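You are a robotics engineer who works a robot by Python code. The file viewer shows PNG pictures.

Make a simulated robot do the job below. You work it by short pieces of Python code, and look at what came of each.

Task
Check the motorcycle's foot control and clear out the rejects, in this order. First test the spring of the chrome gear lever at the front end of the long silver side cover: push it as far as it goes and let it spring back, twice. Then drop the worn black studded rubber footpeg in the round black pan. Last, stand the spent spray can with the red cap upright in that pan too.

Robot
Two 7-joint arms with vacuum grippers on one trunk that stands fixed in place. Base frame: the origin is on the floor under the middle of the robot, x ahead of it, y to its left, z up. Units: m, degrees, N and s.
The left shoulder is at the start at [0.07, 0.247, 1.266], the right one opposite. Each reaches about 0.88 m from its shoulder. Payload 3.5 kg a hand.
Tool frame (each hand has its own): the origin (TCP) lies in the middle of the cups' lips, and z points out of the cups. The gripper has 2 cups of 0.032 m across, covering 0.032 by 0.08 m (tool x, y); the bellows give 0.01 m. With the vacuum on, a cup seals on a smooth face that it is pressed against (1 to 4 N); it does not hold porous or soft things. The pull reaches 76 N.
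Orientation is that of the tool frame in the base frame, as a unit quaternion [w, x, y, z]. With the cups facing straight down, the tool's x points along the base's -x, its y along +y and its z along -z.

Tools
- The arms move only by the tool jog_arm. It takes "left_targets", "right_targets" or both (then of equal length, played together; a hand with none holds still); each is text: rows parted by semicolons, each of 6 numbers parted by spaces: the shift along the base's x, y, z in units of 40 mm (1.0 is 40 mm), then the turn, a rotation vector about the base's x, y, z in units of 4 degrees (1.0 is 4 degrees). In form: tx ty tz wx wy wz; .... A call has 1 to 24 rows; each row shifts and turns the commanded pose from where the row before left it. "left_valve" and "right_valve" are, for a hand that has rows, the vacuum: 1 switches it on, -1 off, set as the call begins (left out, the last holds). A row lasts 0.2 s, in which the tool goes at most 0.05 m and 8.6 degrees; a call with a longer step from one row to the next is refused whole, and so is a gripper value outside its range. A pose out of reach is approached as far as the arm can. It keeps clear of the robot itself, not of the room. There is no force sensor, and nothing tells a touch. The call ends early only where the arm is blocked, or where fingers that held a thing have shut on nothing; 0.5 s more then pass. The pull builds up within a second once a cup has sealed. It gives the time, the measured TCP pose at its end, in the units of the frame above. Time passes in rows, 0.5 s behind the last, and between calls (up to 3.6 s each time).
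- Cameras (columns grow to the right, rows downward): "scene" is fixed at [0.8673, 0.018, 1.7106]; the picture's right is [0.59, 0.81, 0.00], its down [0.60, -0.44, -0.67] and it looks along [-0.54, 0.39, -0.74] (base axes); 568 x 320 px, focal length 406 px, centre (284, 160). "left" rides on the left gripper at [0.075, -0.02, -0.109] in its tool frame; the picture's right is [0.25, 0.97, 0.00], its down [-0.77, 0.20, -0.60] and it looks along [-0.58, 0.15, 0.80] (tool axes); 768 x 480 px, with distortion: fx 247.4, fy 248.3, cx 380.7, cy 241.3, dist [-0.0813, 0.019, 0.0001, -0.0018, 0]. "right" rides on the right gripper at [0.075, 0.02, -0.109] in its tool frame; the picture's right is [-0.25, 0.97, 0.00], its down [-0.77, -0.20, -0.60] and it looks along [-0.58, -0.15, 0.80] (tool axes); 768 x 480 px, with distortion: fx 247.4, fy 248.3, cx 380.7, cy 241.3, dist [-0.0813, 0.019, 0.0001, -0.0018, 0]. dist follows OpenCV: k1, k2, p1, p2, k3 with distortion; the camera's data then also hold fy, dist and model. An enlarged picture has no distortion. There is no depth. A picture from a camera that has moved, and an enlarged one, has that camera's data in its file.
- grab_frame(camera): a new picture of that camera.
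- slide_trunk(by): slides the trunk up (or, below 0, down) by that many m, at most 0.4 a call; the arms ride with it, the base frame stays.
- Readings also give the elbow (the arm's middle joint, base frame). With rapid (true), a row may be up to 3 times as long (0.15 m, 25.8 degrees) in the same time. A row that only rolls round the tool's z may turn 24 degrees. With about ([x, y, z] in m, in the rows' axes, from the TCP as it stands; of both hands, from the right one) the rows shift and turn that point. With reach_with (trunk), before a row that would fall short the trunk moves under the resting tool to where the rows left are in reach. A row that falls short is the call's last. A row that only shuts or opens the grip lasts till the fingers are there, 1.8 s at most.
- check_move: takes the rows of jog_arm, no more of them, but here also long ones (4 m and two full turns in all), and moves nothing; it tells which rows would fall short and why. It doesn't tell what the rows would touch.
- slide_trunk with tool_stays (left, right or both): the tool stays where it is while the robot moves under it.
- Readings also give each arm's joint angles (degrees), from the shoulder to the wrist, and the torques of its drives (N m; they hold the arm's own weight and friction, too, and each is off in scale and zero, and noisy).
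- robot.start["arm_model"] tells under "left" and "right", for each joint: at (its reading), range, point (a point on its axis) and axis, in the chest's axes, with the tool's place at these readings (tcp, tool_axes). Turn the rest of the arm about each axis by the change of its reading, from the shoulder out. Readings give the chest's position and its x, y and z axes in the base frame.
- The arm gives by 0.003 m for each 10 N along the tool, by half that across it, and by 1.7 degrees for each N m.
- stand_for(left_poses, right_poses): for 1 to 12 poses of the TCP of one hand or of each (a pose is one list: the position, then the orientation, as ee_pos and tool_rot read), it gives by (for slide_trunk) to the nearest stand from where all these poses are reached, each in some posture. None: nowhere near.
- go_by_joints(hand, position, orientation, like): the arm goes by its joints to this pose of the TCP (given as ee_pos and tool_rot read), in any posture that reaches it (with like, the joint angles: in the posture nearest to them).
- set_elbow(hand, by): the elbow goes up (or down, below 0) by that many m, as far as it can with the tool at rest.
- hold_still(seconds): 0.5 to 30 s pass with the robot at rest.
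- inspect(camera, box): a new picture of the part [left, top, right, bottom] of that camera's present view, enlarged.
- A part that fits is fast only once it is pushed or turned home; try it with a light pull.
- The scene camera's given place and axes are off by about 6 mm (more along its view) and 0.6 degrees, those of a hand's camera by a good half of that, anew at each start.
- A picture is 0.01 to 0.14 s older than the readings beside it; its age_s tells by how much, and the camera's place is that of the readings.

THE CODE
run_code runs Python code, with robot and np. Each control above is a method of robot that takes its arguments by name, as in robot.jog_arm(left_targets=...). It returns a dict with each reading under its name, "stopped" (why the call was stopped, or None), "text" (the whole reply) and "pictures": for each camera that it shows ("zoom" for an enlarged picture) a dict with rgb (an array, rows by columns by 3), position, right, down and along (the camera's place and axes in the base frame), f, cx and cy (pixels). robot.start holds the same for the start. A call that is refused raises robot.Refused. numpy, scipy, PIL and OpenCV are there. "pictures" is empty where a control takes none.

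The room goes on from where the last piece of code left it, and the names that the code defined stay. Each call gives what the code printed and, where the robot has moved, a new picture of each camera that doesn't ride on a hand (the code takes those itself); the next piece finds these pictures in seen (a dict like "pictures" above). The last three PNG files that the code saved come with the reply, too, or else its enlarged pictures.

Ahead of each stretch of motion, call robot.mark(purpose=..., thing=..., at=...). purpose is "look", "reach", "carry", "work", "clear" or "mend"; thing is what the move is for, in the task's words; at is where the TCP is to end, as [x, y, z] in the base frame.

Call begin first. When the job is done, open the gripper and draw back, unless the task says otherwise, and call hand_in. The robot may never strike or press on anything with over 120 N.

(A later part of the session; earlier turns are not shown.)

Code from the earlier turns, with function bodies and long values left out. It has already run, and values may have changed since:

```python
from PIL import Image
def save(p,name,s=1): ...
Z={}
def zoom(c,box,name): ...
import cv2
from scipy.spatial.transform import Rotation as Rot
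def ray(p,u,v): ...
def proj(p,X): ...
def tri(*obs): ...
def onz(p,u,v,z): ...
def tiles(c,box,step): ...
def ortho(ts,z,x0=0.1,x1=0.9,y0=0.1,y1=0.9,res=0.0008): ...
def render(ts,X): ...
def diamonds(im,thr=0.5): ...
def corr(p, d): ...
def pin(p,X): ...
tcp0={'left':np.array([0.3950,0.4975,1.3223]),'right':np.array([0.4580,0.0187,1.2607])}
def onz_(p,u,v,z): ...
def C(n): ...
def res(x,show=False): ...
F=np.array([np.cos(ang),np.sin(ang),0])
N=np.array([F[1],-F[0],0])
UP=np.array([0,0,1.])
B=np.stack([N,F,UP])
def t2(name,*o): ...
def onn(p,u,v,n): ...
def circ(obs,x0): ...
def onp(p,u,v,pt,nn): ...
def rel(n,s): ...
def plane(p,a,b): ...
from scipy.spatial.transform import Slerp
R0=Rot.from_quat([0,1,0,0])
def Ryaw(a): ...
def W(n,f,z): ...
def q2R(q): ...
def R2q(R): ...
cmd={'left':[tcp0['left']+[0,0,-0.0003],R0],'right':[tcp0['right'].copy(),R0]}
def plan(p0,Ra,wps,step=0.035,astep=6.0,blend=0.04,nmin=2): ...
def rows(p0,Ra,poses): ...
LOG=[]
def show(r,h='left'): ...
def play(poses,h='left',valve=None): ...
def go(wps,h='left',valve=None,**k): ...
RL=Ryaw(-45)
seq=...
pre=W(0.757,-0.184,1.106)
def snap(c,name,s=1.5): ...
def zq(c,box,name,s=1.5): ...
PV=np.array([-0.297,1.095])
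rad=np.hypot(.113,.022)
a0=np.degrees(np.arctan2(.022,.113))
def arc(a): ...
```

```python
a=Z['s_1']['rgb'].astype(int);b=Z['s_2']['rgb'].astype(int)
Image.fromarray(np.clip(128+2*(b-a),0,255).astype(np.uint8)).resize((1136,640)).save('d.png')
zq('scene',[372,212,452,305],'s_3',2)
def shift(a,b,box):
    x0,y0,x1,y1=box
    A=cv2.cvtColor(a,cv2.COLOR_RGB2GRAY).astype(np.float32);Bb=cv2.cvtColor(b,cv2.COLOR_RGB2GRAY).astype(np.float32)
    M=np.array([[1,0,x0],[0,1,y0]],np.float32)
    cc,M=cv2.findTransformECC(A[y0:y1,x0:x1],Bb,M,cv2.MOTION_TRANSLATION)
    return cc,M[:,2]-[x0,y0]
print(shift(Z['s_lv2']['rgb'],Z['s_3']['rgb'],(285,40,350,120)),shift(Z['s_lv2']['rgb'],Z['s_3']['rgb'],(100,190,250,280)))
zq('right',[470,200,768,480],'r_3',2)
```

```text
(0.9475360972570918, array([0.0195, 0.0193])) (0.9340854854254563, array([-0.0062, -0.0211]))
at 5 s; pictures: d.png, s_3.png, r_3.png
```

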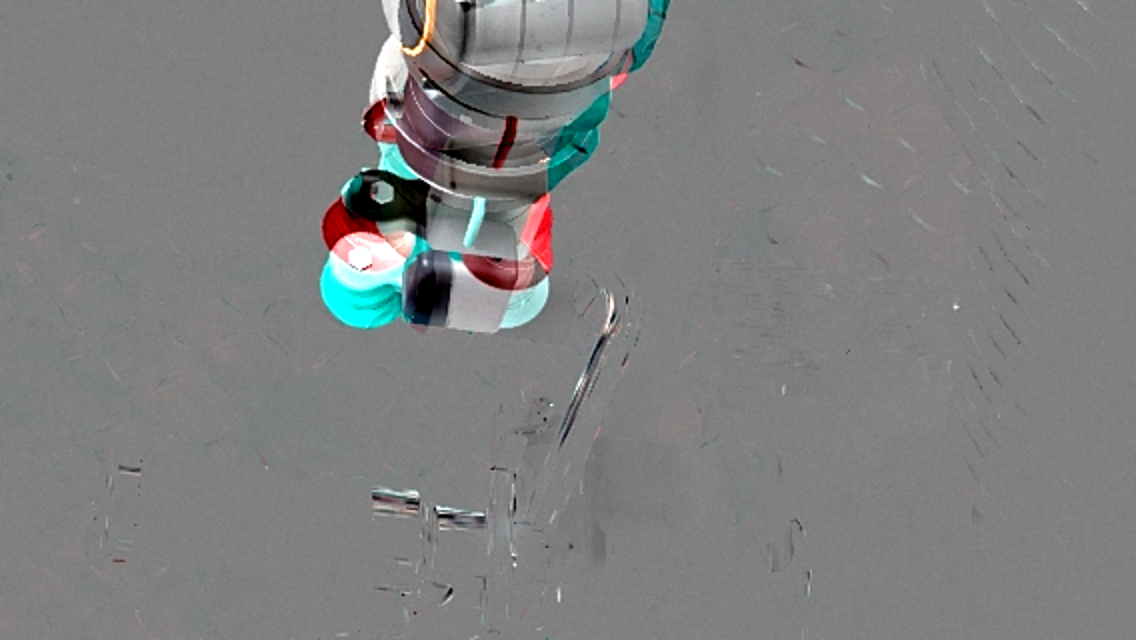

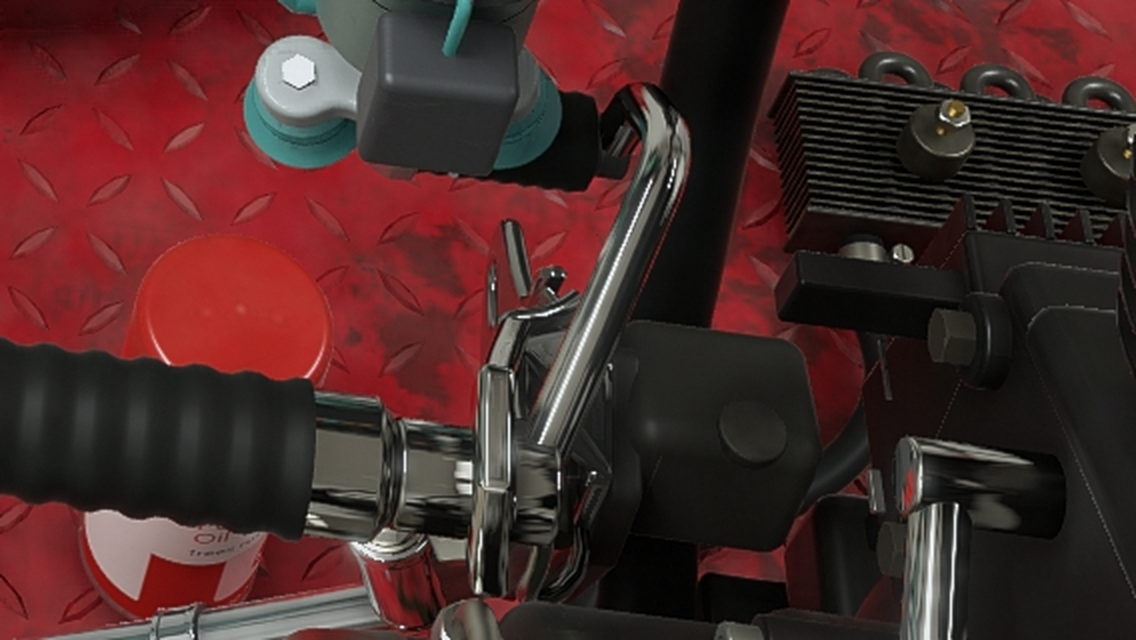

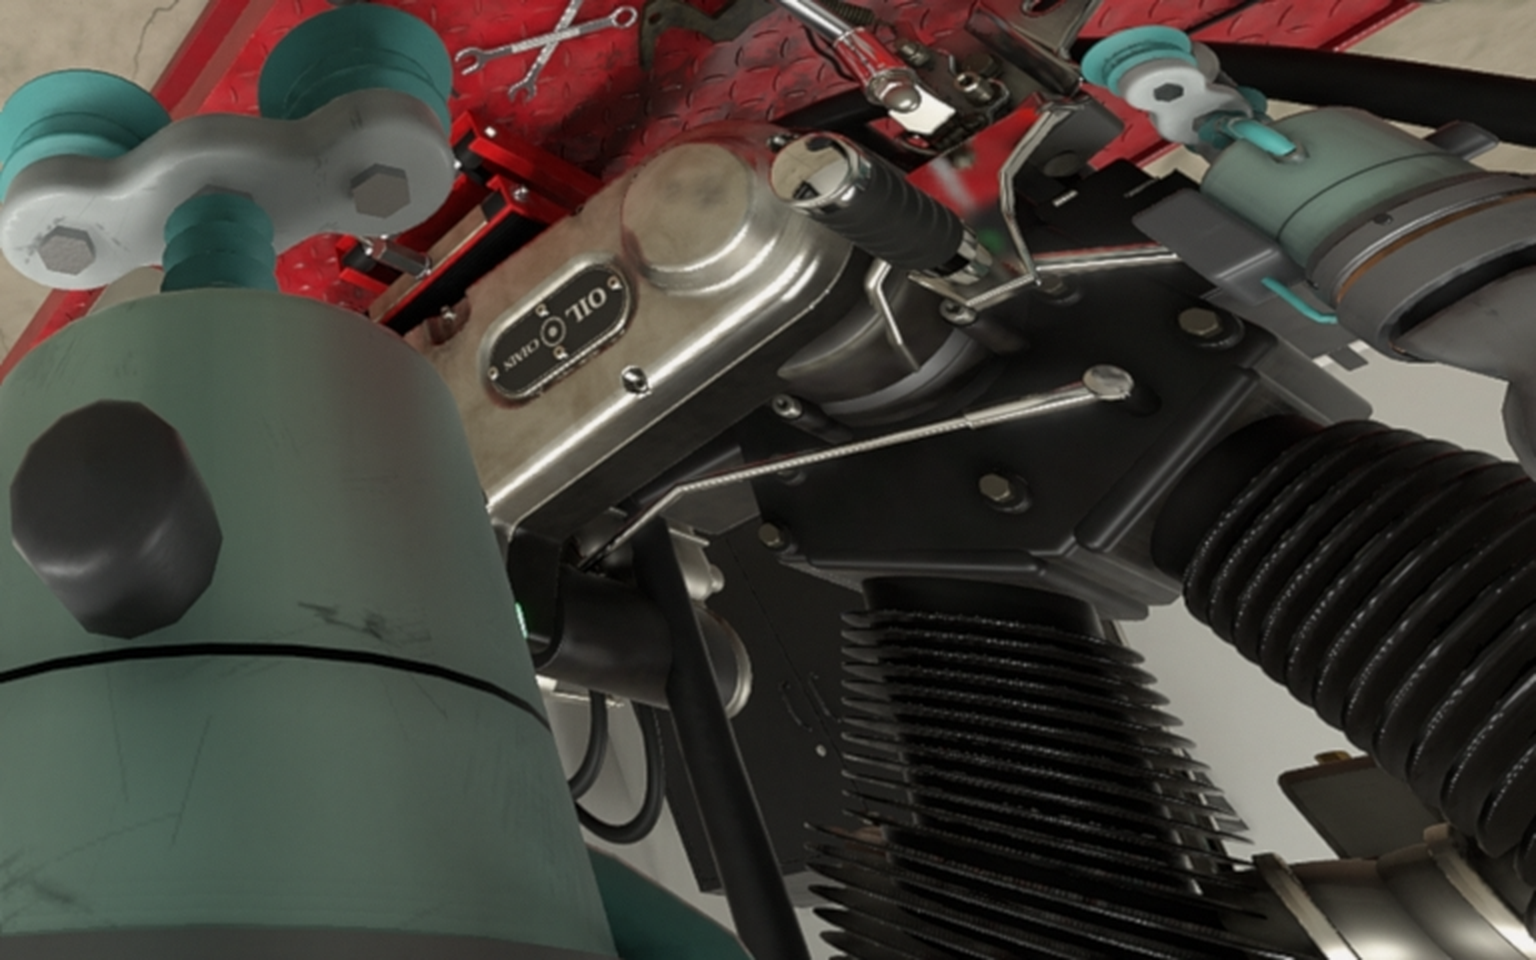

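```python
def t15(name,*o):
    X,r=tri(*[(C(n),u/s,v/s) for n,s,u,v in o]); print(name,'nfz',B@X,r); return B@X
t15('slot',('r_1',1.5,592,112),('l_2',1.5,704,152),('s_lv2',2,492,288))
t15('tiedown tip',('r_1',1.5,650,88),('l_2',1.5,745,80))
t15('tiedown top',('r_1',1.5,612,185),('l_2',1.5,712,270))
t15('plate low',('r_lv2',2,590,325),('s_lv2',2,510,322))
def cyl(c,r,z0,z1,nz=3):
    a=np.linspace(0,2*np.pi,24,endpoint=False)
    return np.array([[c[0]+r*np.cos(t),c[1]+r*np.sin(t),-z] for t in a for z in np.linspace(z0,z1,nz)])
def bx(x,y,z): return np.array([[a,b,-c] for a in np.linspace(*x,4) for b in np.linspace(*y,4) for c in np.linspace(*z,5)])
G={'cups':np.vstack([cyl((0,s*.024),.0164,0,0.002,2) for s in(1,-1)]),'plate':np.vstack([cyl((0,s*.024),.013,0.004,0.023,5) for s in(1,-1)]),
 'body':cyl((0,0),.027,.052,.11,8),'box':bx((-.046,-.02),(-.016,.016),(.06,.098)),'hose':bx((-.005,.005),(-.042,-.01),(.03,.08)),'knob':bx((.02,.042),(-.007,.007),(.075,.095)),
 'flange':cyl((0,0),.04,.105,.14,5),'wrist':cyl((0,0),.053,.14,.23,10)}
OB={'toe':([.765,-.184,1.073],[.80,-.184,1.073],.0165),'arch':([.82,-.184,1.073],[.82,-.195,1.118],.008),'arm':([.816,-.21,1.126],[.79,-.297,1.095],.008),
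 'rest':([.665,-.297,1.095],[.78,-.297,1.095],.022),'tube':([.848,-.18,1.0],[.855,-.085,1.25],.015),'br':([.78,-.285,1.11],[.783,-.23,1.01],.006),'tie':([.79,-.225,.99],[.79,-.18,.975],.008)}
def clear(poses,OB,G=G):
    out={}
    for p,R in poses:
        for g,pts in G.items():
            X=(R.apply(pts)+p)@B.T
            for o,(a,b,r) in OB.items():
                a=np.array(a);b=np.array(b);t=np.clip((X-a)@(b-a)/((b-a)@(b-a)),0,1)
                d=np.linalg.norm(X-a-t[:,None]*(b-a),axis=1).min()-r
                if d<out.get(o,(9,))[0]: out[o]=(round(float(d),4),g)
    return out
def Rt(a): return Rot.from_rotvec(-F*a,degrees=True)*RL
print(B@Rt(60).apply([0,0,1]))
under=W(0.781,-0.185,1.003)
wp=[(W(.755,-.191,1.108),RL),(W(.69,-.185,1.10),Rt(12)),(W(.70,-.185,1.0),Rt(55)),(under,Rt(60))]
ps=plan(*cmd['left'],wp,step=0.03,astep=7,blend=0.025)
print(len(ps))
for q in ps: print((B@q[0]).round(3),clear([q],OB))
print(robot.check_move(left_targets=rows(*cmd['left'],ps+[(under+[0,0,.06],Rt(60))]))['text'])
```

```text
slot nfz [ 0.8065 -0.1739  0.974 ] [0.0008, 0.0012, 0.001]
tiedown tip nfz [ 0.8093 -0.1546  0.9785] [0.0008, 0.0008]
tiedown top nfz [ 0.8118 -0.1937  1.005 ] [0.002, 0.002]
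plate low nfz [ 0.7951 -0.2203  1.0392] [0.0007, 0.0007]
[ 0.866  0.    -0.5  ]
15
[ 0.757 -0.195  1.066] {'toe': (-0.015, 'plate'), 'arch': (0.0172, 'cups'), 'arm': (0.0262, 'body'), 'rest': (0.0417, 'box'), 'tube': (0.0474, 'cups'), 'br': (0.037, 'cups'), 'tie': (0.0692, 'cups')}
[ 0.756 -0.193  1.088] {'toe': (-0.0019, 'cups'), 'arch': (0.0165, 'cups'), 'arm': (0.0233, 'plate'), 'rest': (0.0563, 'box'), 'tube': (0.0517, 'cups'), 'br': (0.0494, 'cups'), 'tie': (0.0911, 'cups')}
[ 0.744 -0.19   1.104] {'toe': (0.0156, 'cups'), 'arch': (0.0277, 'cups'), 'arm': (0.0317, 'plate'), 'rest': (0.0688, 'cups'), 'tube': (0.0639, 'cups'), 'br': (0.0612, 'cups'), 'tie': (0.1095, 'cups')}
[ 0.718 -0.188  1.103] {'toe': (0.0195, 'cups'), 'arch': (0.0542, 'cups'), 'arm': (0.0554, 'cups'), 'rest': (0.0696, 'box'), 'tube': (0.087, 'cups'), 'br': (0.0721, 'cups'), 'tie': (0.118, 'cups')}
[ 0.696 -0.186  1.097] {'toe': (0.0274, 'cups'), 'arch': (0.0765, 'cups'), 'arm': (0.0772, 'cups'), 'rest': (0.0651, 'box'), 'tube': (0.1067, 'cups'), 'br': (0.0835, 'cups'), 'tie': (0.1239, 'cups')}
[ 0.692 -0.185  1.084] {'toe': (0.0261, 'cups'), 'arch': (0.0823, 'cups'), 'arm': (0.0847, 'cups'), 'rest': (0.0559, 'box'), 'tube': (0.111, 'cups'), 'br': (0.084, 'cups'), 'tie': (0.119, 'cups')}
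[ 0.693 -0.185  1.068] {'toe': (0.0211, 'cups'), 'arch': (0.0824, 'cups'), 'arm': (0.0885, 'cups'), 'rest': (0.0482, 'box'), 'tube': (0.1099, 'cups'), 'br': (0.0798, 'cups'), 'tie': (0.1093, 'cups')}
[ 0.695 -0.185  1.053] {'toe': (0.0197, 'cups'), 'arch': (0.0831, 'cups'), 'arm': (0.0936, 'cups'), 'rest': (0.0446, 'box'), 'tube': (0.1093, 'cups'), 'br': (0.076, 'cups'), 'tie': (0.1, 'cups')}
[ 0.696 -0.185  1.037] {'toe': (0.0223, 'cups'), 'arch': (0.085, 'cups'), 'arm': (0.1002, 'cups'), 'rest': (0.044, 'box'), 'tube': (0.1094, 'cups'), 'br': (0.0727, 'cups'), 'tie': (0.0915, 'cups')}
[ 0.698 -0.185  1.021] {'toe': (0.0287, 'cups'), 'arch': (0.0887, 'cups'), 'arm': (0.108, 'cups'), 'rest': (0.0456, 'box'), 'tube': (0.1099, 'cups'), 'br': (0.07, 'cups'), 'tie': (0.0838, 'cups')}
[ 0.702 -0.185  1.007] {'toe': (0.0353, 'cups'), 'arch': (0.0919, 'cups'), 'arm': (0.1147, 'cups'), 'rest': (0.0514, 'box'), 'tube': (0.109, 'cups'), 'br': (0.0664, 'cups'), 'tie': (0.0762, 'cups')}
[ 0.719 -0.185  1.001] {'toe': (0.0285, 'cups'), 'arch': (0.0793, 'cups'), 'arm': (0.108, 'cups'), 'rest': (0.0514, 'box'), 'tube': (0.0932, 'cups'), 'br': (0.052, 'cups'), 'tie': (0.0602, 'cups')}
[ 0.748 -0.185  1.002] {'toe': (0.0161, 'plate'), 'arch': (0.0549, 'cups'), 'arm': (0.0932, 'cups'), 'rest': (0.0456, 'wrist'), 'tube': (0.0661, 'cups'), 'br': (0.0324, 'cups'), 'tie': (0.0387, 'cups')}
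[ 0.77  -0.185  1.003] {'toe': (0.0104, 'plate'), 'arch': (0.0383, 'cups'), 'arm': (0.085, 'cups'), 'rest': (0.0401, 'wrist'), 'tube': (0.0453, 'cups'), 'br': (0.0248, 'cups'), 'tie': (0.0206, 'cups')}
[ 0.781 -0.185  1.003] {'toe': (0.0093, 'body'), 'arch': (0.0317, 'cups'), 'arm': (0.0809, 'plate'), 'rest': (0.0394, 'wrist'), 'tube': (0.0348, 'cups'), 'br': (0.0258, 'cups'), 'tie': (0.0105, 'cups')}
every row is in reach
at 5 s; pictures: scene
```

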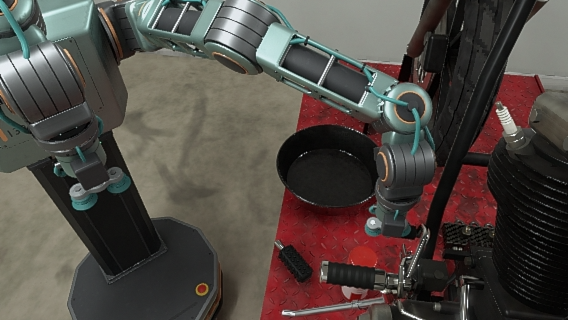

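```python
OB['tie']=([.809,-.195,1.0],[.808,-.16,.978],.008)
robot.mark(purpose='reach',thing='chrome gear lever',at=under.tolist())
r=play(ps)
snap('left','l_4'); zq('right',[560,130,768,350],'r_4'); zq('scene',[330,170,460,300],'s_4',2)
```

```text
t 9.3 stopped None pos [0.6839 0.4211 1.0036] nfz [ 0.7812 -0.1866  1.0036] err mm [ 1.3 -1.   0.6] rot err [ 0.  -0.1  0.1]
  q [111.6, -6.4, -9.7, 89.4, 33.8, 17.8, -39.7] tau [19.62, -0.95, -3.29, -3.37, 1.42, 0.54, -0.03] elbow [0.4135, 0.2134, 1.3703] chest [0.0006, 0.0001, 1.2666]
at 9 s; pictures: scene, l_4.png, r_4.png, s_4.png
```

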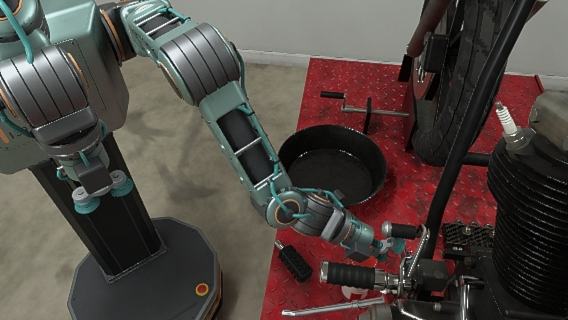

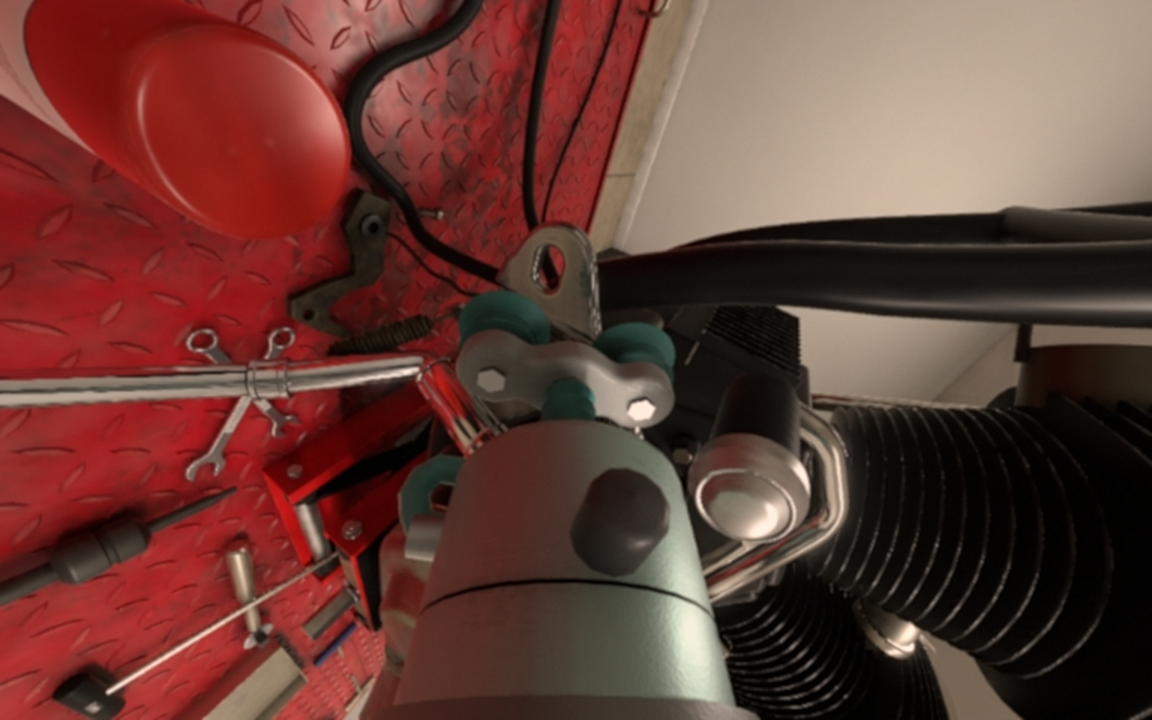

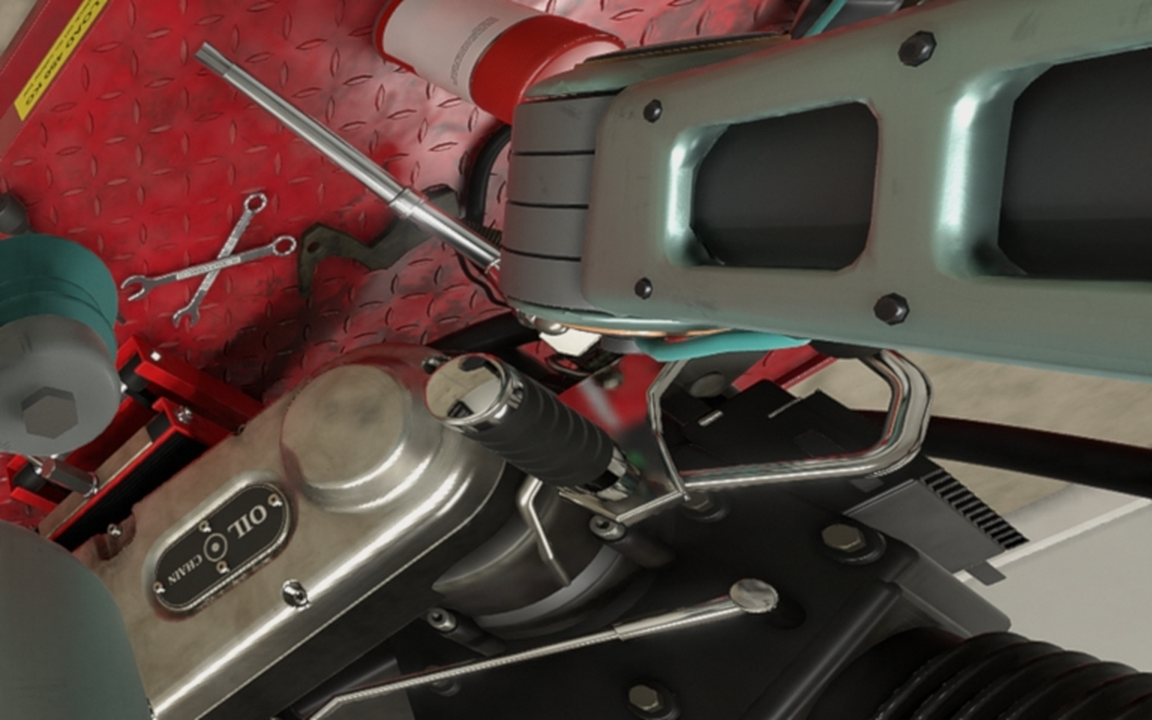

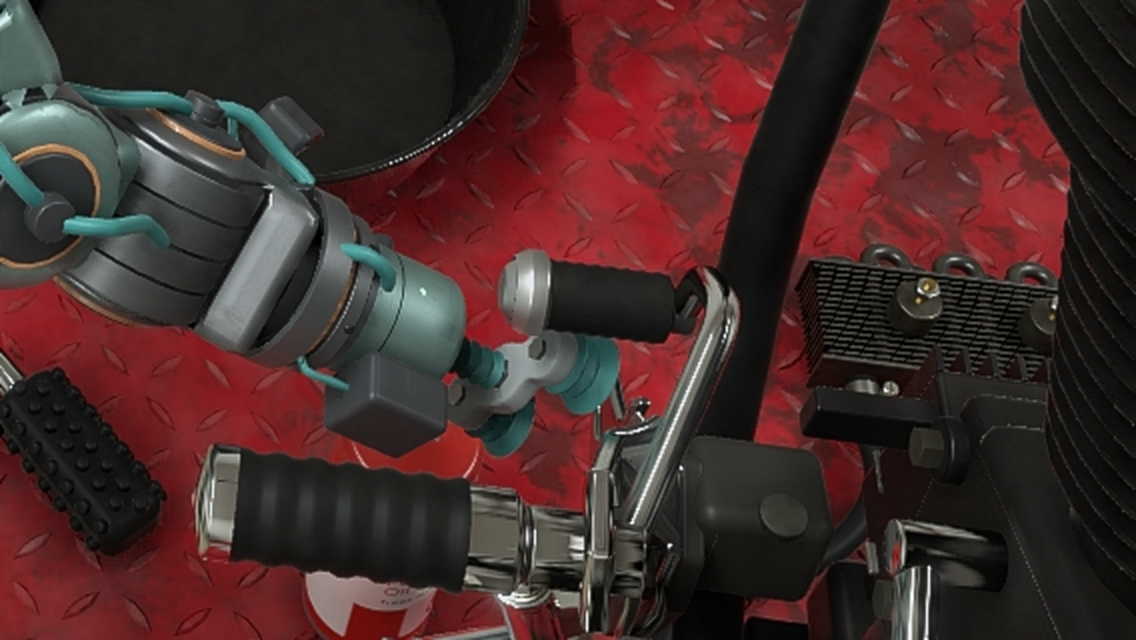

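```python
zq('left',[60,0,260,175],'l_can2',0)
def arcu(a):
    t=np.radians(a0-a); return W(0.781,PV[0]+rad*np.cos(t),PV[1]-rad*np.sin(t)-0.058)
robot.mark(purpose='work',thing='chrome gear lever',at=arcu(14).tolist())
r=go([(arcu(0),Rt(60)),(arcu(14),Rt(60))],step=0.011)
zq('left',[380,160,640,400],'l_5'); zq('scene',[330,170,460,300],'s_5',2)
```

```text
t 10.8 stopped None pos [0.6786 0.4237 1.0371] nfz [ 0.7793 -0.181   1.0371] err mm [-1.9 -0.5 -5.9] rot err [-0.3 -0.1  0.2]
  q [116.9, -6.7, -10.0, 93.3, 32.5, 17.0, -40.9] tau [27.42, -2.44, -6.26, -8.4, 3.76, 2.51, -0.13] elbow [0.4003, 0.2089, 1.4021] chest [0.0002, 0.0009, 1.2665]
at 11 s; pictures: scene, l_5.png, s_5.png
```

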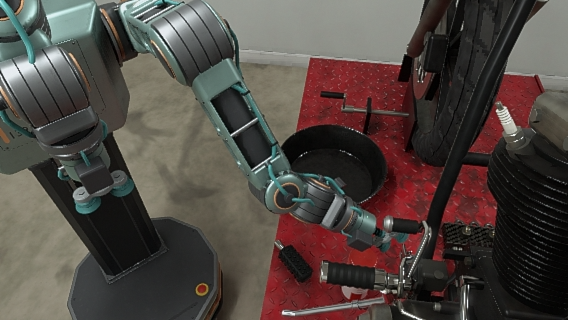

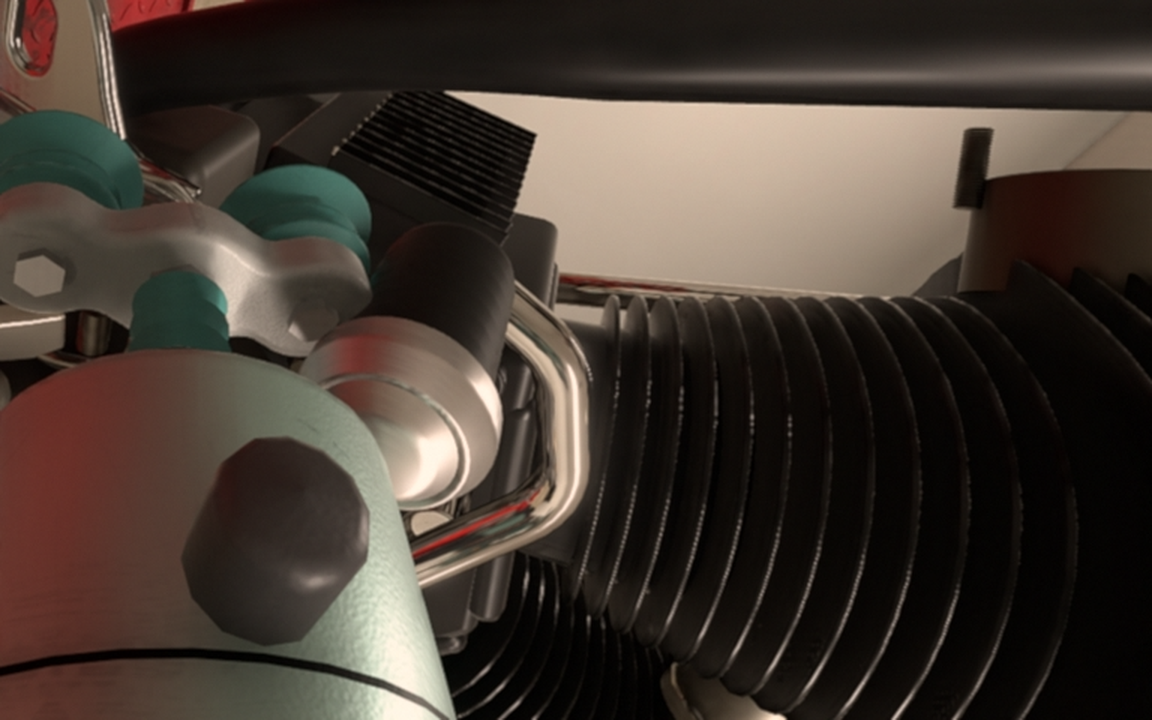

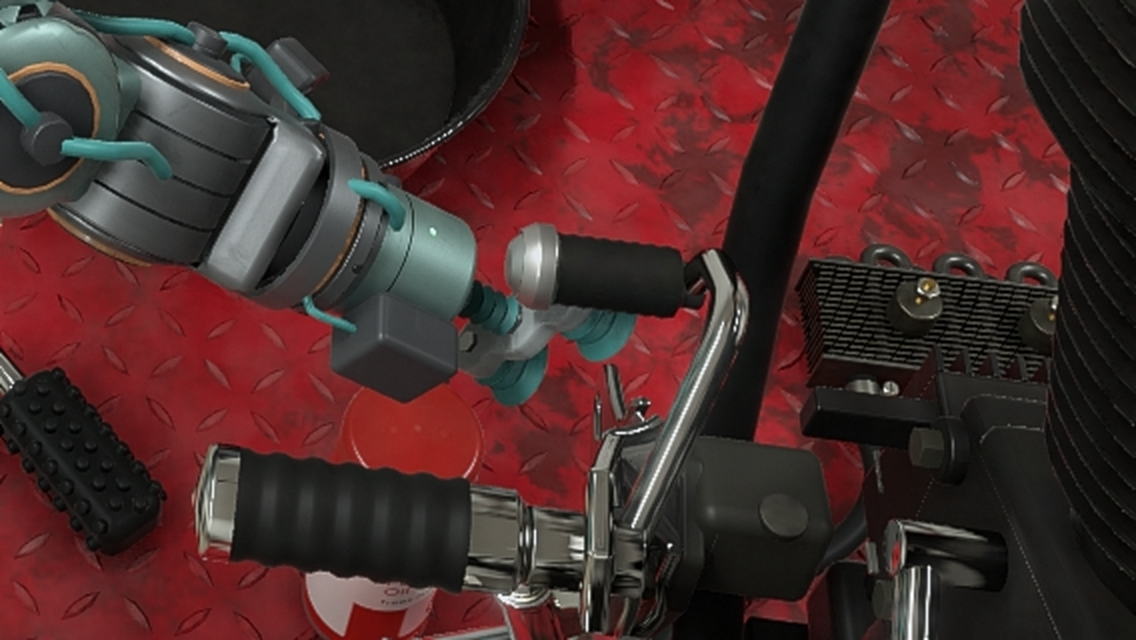

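```python
def lever(name='s_lv',s=2):
    p=zq('scene',[330,170,460,300],name,s)
    ref=Z['s_4']['rgb']; x0,y0,x1,y1=255,120,340,160
    Rr=cv2.matchTemplate(p['rgb'],ref[y0:y1,x0:x1],cv2.TM_CCOEFF_NORMED)
    v,u=np.unravel_index(Rr.argmax(),Rr.shape)
    du=0.5*(Rr[v,u-1]-Rr[v,u+1])/(Rr[v,u-1]-2*Rr[v,u]+Rr[v,u+1]); dv=0.5*(Rr[v-1,u]-Rr[v+1,u])/(Rr[v-1,u]-2*Rr[v,u]+Rr[v+1,u])
    d=np.array([u+du-x0,v+dv-y0]); q=C(name)
    A=np.arange(-5,50,.05); t=np.radians(a0-A)
    X=np.stack([np.full(len(A),.78),PV[0]+rad*np.cos(t),PV[1]-rad*np.sin(t)],1)@B
    uv=proj(q,X)-proj(q,W(.78,-.184,1.073)); e=np.linalg.norm(uv-d,axis=1)
    print('lever angle',round(A[e.argmin()],2),'px',d,'res',e.min().round(2),'match',Rr.max().round(2)); return A[e.argmin()]
lever(s=0)
robot.mark(purpose='work',thing='chrome gear lever',at=arcu(21).tolist())
r=go([(arcu(21),Rt(60))],step=0.014)
zq('left',[380,160,640,400],'l_6'); lever()
```

```text
lever angle 7.5 px [  3.917  -13.2063] res 0.25 match 0.98
t 11.7 stopped None pos [0.6789 0.4234 1.0484] nfz [ 0.7793 -0.1815  1.0484] err mm [-2.8  0.3 -8.6] rot err [-0.3 -0.1  0.4]
  q [118.5, -6.8, -10.0, 94.3, 32.0, 16.5, -41.4] tau [32.41, -3.84, -7.35, -12.04, 4.65, 4.21, -0.23] elbow [0.3977, 0.2104, 1.4079] chest [0.0004, 0.0014, 1.2665]
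lever angle 13.05 px [  6.8367 -21.8858] res 0.6 match 0.97
at 12 s; pictures: scene, l_6.png, s_lv.png
```

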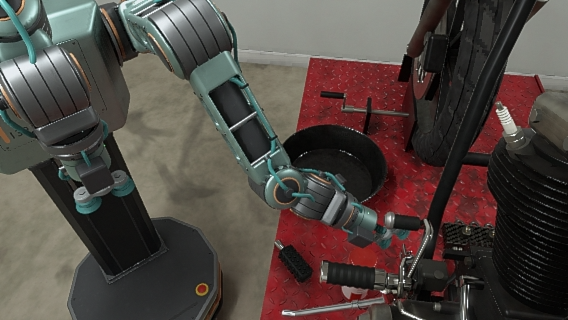

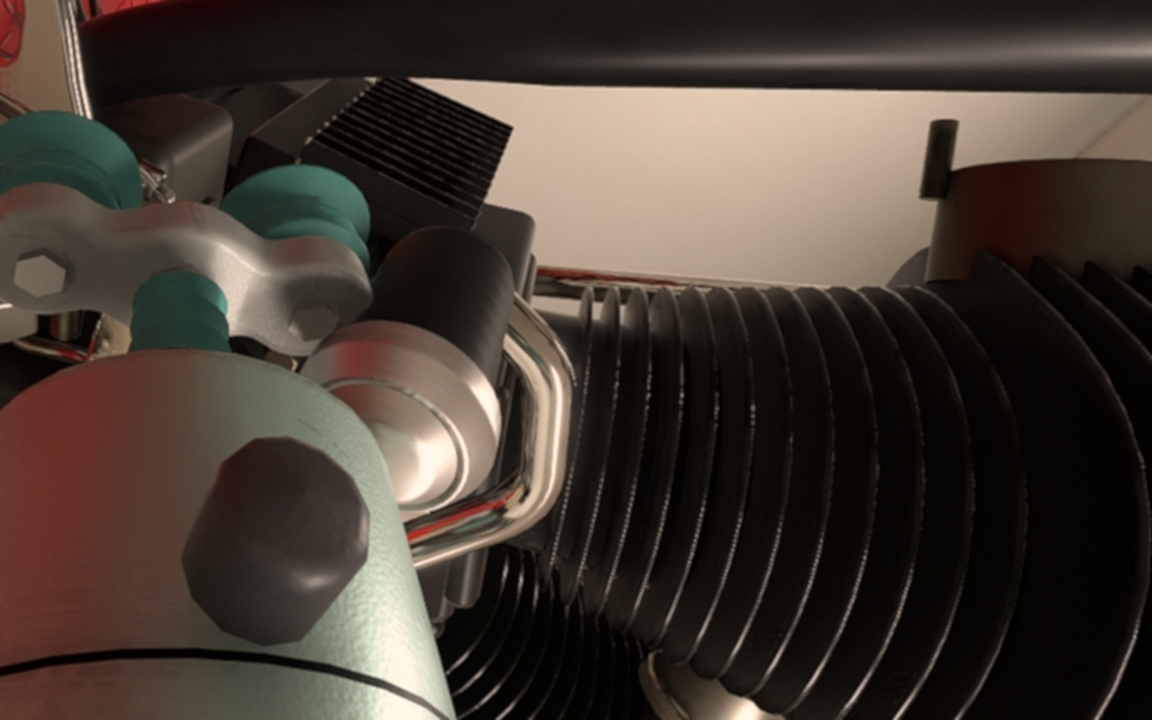

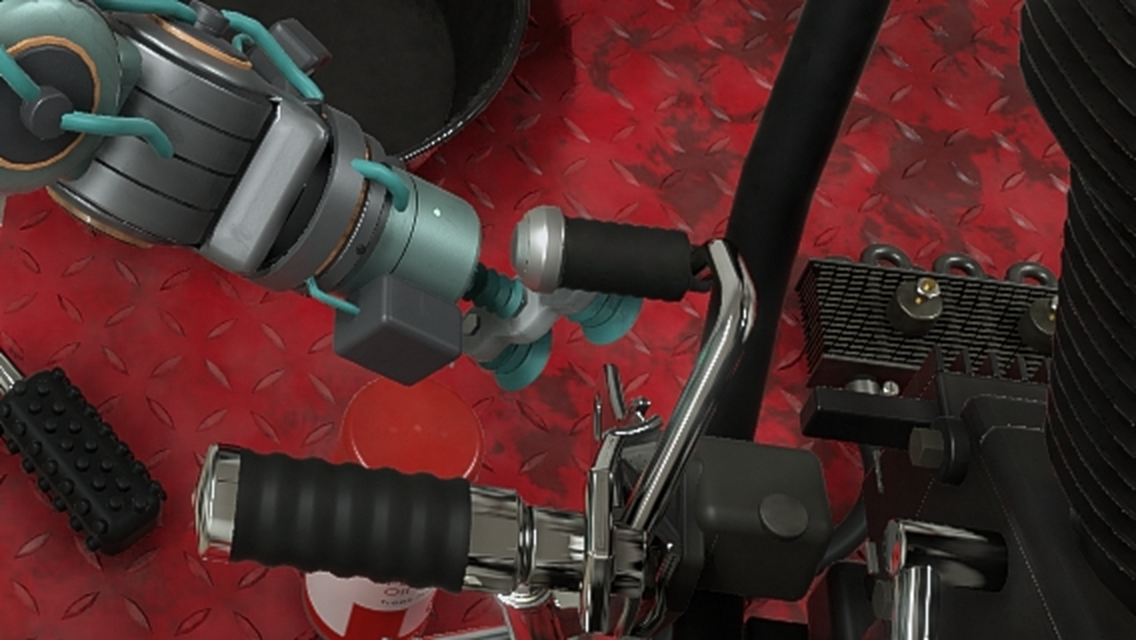

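```python
robot.mark(purpose='work',thing='chrome gear lever',at=arcu(27).tolist())
r=go([(arcu(27),Rt(60))],step=0.014)
zq('left',[380,160,640,400],'l_6'); lever()
```

```text
t 12.7 stopped None pos [0.6795 0.4207 1.057 ] nfz [ 0.7778 -0.1838  1.057 ] err mm [ -4.1  -0.5 -11.7] rot err [-0.2 -0.   0.2]
  q [119.8, -7.1, -9.9, 94.6, 31.8, 15.5, -41.9] tau [35.12, -3.15, -8.43, -14.19, 5.15, 4.68, -0.28] elbow [0.3937, 0.2079, 1.4152] chest [0.0006, 0.0011, 1.2666]
lever angle 15.1 px [  7.988  -24.8934] res 0.72 match 0.97
at 13 s; pictures: scene, l_6.png, s_lv.png
```

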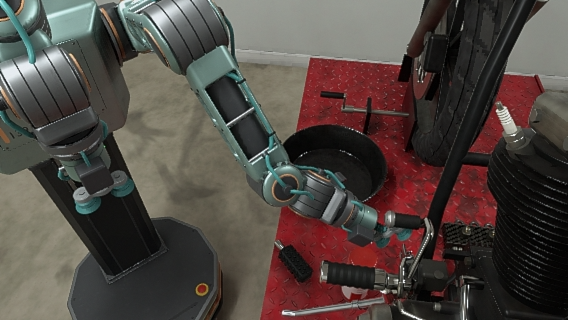

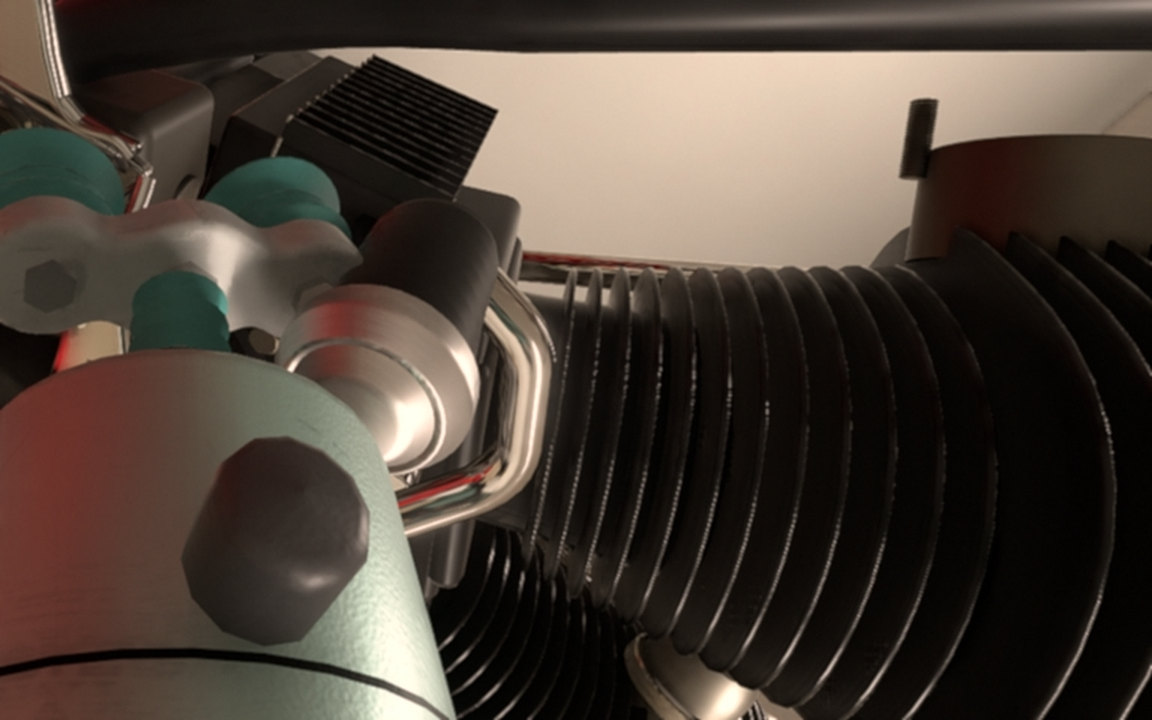

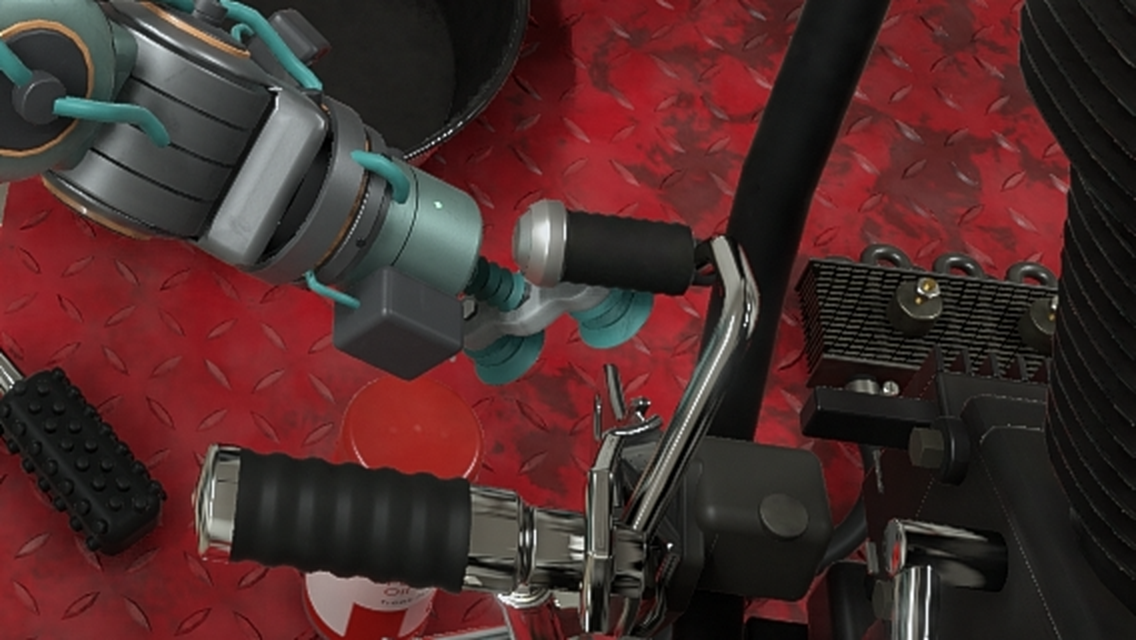

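```python
top=W(0.783,-0.183,1.076)
robot.mark(purpose='work',thing='chrome gear lever',at=top.tolist())
r=go([(top,Rt(60))],step=0.014)
zq('left',[380,160,640,400],'l_6'); lever()
```

```text
t 13.4 stopped None pos [0.6811 0.4208 1.0595] nfz [ 0.779  -0.1849  1.0595] err mm [ -1.5  -4.2 -16.5] rot err [-0.4  0.5  0.1]
  q [120.7, -7.0, -10.1, 94.9, 31.1, 15.1, -42.7] tau [38.49, -2.14, -12.61, -14.28, 7.51, 4.81, -0.07] elbow [0.388, 0.2094, 1.4195] chest [0.0039, 0.001, 1.2663]
lever angle 16.0 px [  8.3103 -26.1796] res 0.95 match 0.96
at 13 s; pictures: scene, l_6.png, s_lv.png
```

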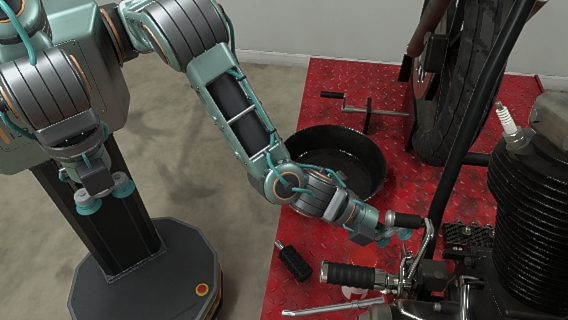

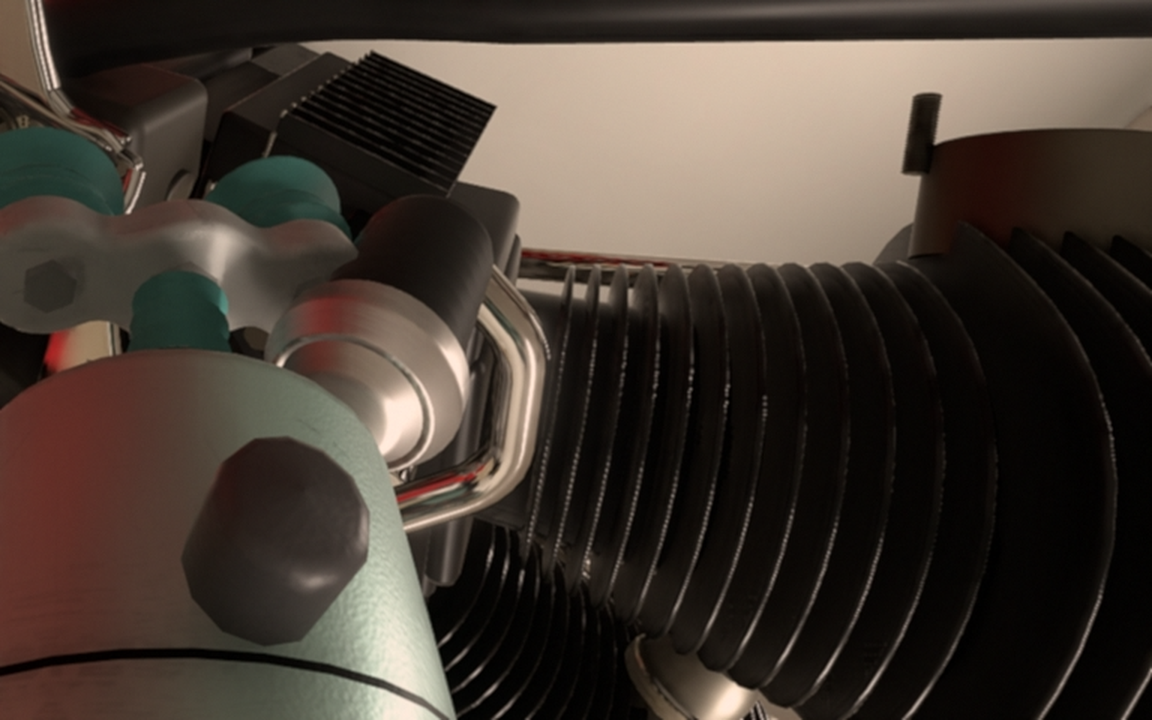

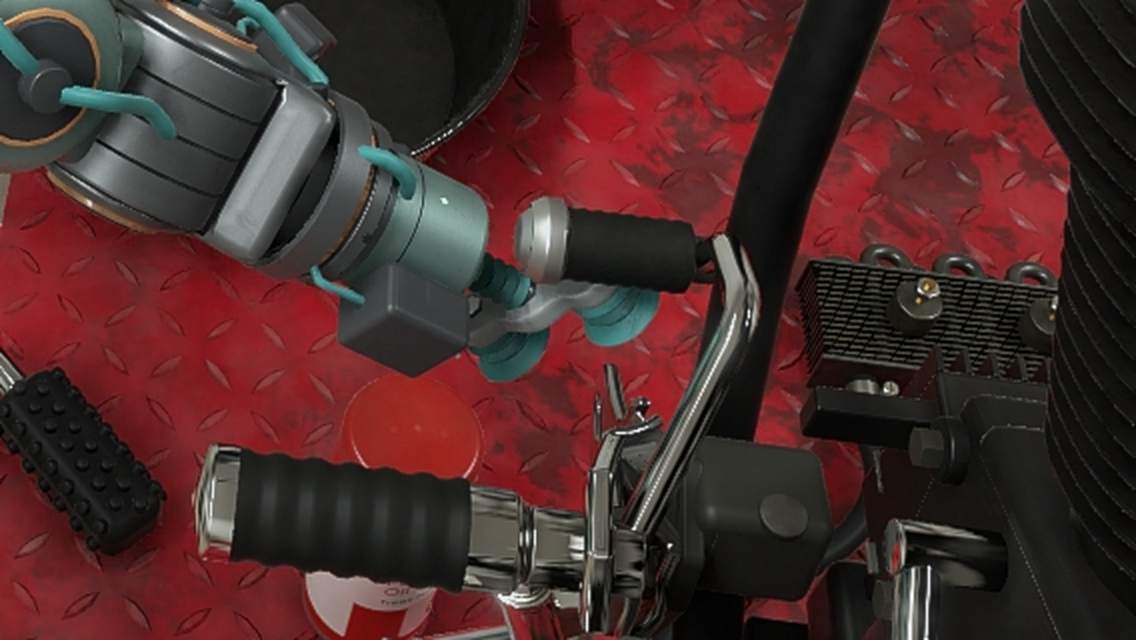

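```python
AM=robot.start['arm_model']
def fk(q,h='left',chest=np.array([0,0,1.2655])):
    m=AM[h]; R=np.eye(3); t=np.zeros(3); P=[];A=[]
    for i in range(7):
        p=np.array(m['point'][i]);a=np.array(m['axis'][i]);a=a/np.linalg.norm(a)
        P.append(R@p+t+chest);A.append(R@a)
        Ri=Rot.from_rotvec(a*np.radians(q[i]-m['at'][i])).as_matrix()
        t=R@(p-Ri@p)+t;R=R@Ri
    return R@np.array(m['tcp'])+t+chest,R@np.array(m['tool_axes']).T,np.array(P),np.array(A)
def force(r,r0,c=None):
    p,R,P,A=fk(r['left_joint angles'])
    c=p if c is None else p+c
    J=np.cross(A,c-P); d=np.array(r['left_joint torques'])-r0['left_joint torques']
    w=np.array([1,1,1.5,1.5,4,4,4])
    f=np.linalg.lstsq(J*w[:,None],d*w,rcond=None)[0]; return (B@f).round(1),(d-J@f).round(1)
print(force(LOG[1],LOG[0],N*.024))
for r in LOG[3:]: print(force(r,LOG[2],UP*.04))
```

```text
(array([ -0.4,  -8.8, -31.3]), array([ 0.3, -0.2, -0.2,  0.5, -0. ,  0.1,  0.1]))
(array([ 3.5, -2.2, 13.3]), array([-1.1, -0.2,  0.2, -0.1,  0.2,  0.1, -0. ]))
(array([ 7. , -6.3, 20.7]), array([-1.5,  0.1,  0.2,  0.3,  0.2,  0.3,  0. ]))
(array([11.4, -7.4, 23.3]), array([-0.9,  0.5,  0.5,  0.1,  0.2,  0.2,  0. ]))
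(array([10.2, -0.6, 31.6]), array([-1.6, -0.3,  0.2,  0.1,  0.2,  0.3, -0. ]))
at 13 s; pictures: none, as the robot has not moved
```

```python
low=W(0.782,-0.183,1.005)
robot.mark(purpose='work',thing='chrome gear lever',at=low.tolist())
r=play([(W(0.782,-0.182,1.045),Rt(60)),(low,Rt(60))])
zq('left',[380,160,640,400],'l_6'); lever()
```

```text
t 14.4 stopped None pos [0.6815 0.4241 1.0048] nfz [ 0.7816 -0.1828  1.0048] err mm [-0.4 -0.2 -0.2] rot err [-0. -0.  0.]
  q [112.0, -6.5, -10.3, 90.0, 32.9, 17.8, -39.9] tau [19.89, -0.61, -2.64, -3.02, 1.23, 0.4, -0.07] elbow [0.4126, 0.2125, 1.3708] chest [0.0001, 0.0008, 1.2672]
lever angle -0.0 px [-0.0006  0.0036] res 0.0 match 1.0
at 14 s; pictures: scene, l_6.png, s_lv.png
```

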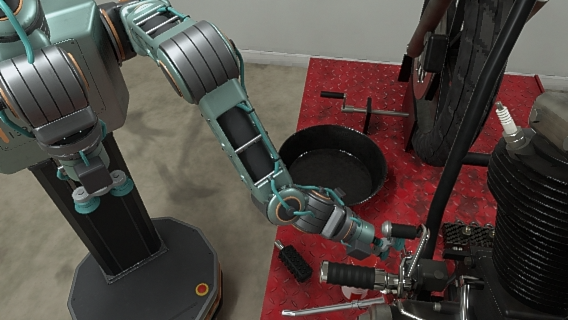

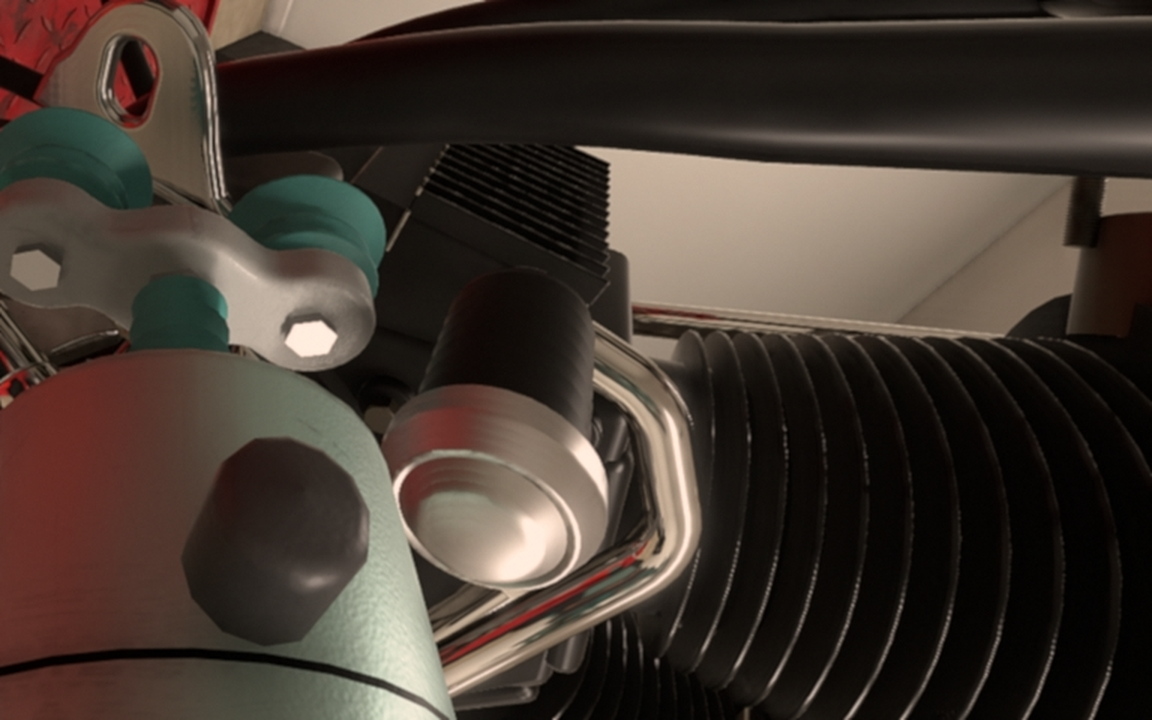

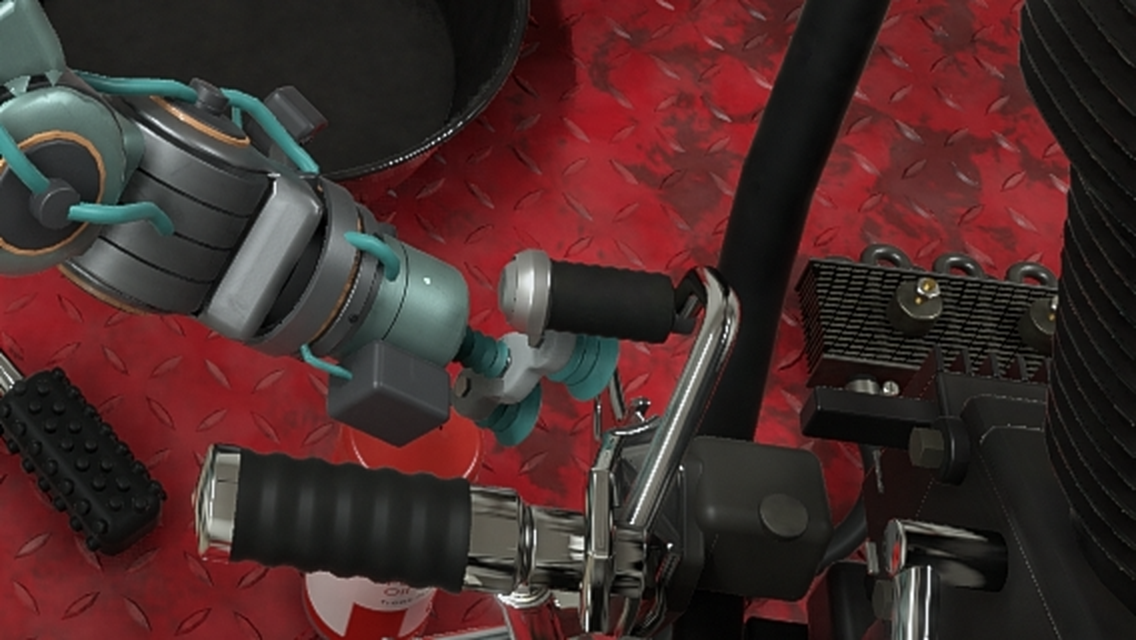

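```python
top=W(0.783,-0.182,1.079)
robot.mark(purpose='work',thing='chrome gear lever',at=top.tolist())
r=go([(W(0.782,-0.1815,1.04),Rt(60)),(top,Rt(60))],step=0.016)
print(force(r,LOG[2],UP*.04))
zq('left',[380,160,640,400],'l_6'); lever()
```

```text
t 16.3 stopped None pos [0.6745 0.4224 1.0603] nfz [ 0.7754 -0.1791  1.0603] err mm [ -7.4  -3.3 -18.7] rot err [-0.5  0.9  0. ]
  q [121.1, -6.7, -9.7, 96.2, 31.2, 15.9, -42.9] tau [47.37, -4.42, -14.64, -21.72, 9.19, 8.02, -0.12] elbow [0.3917, 0.2087, 1.4228] chest [0.0021, 0.002, 1.2665]
(array([19.5, -8.7, 44.8]), array([-2.6,  0.2,  0.5,  0.6,  0.4,  0.7,  0.2]))
lever angle 15.95 px [  8.3188 -26.155 ] res 0.93 match 0.96
at 16 s; pictures: scene, l_6.png, s_lv.png
```

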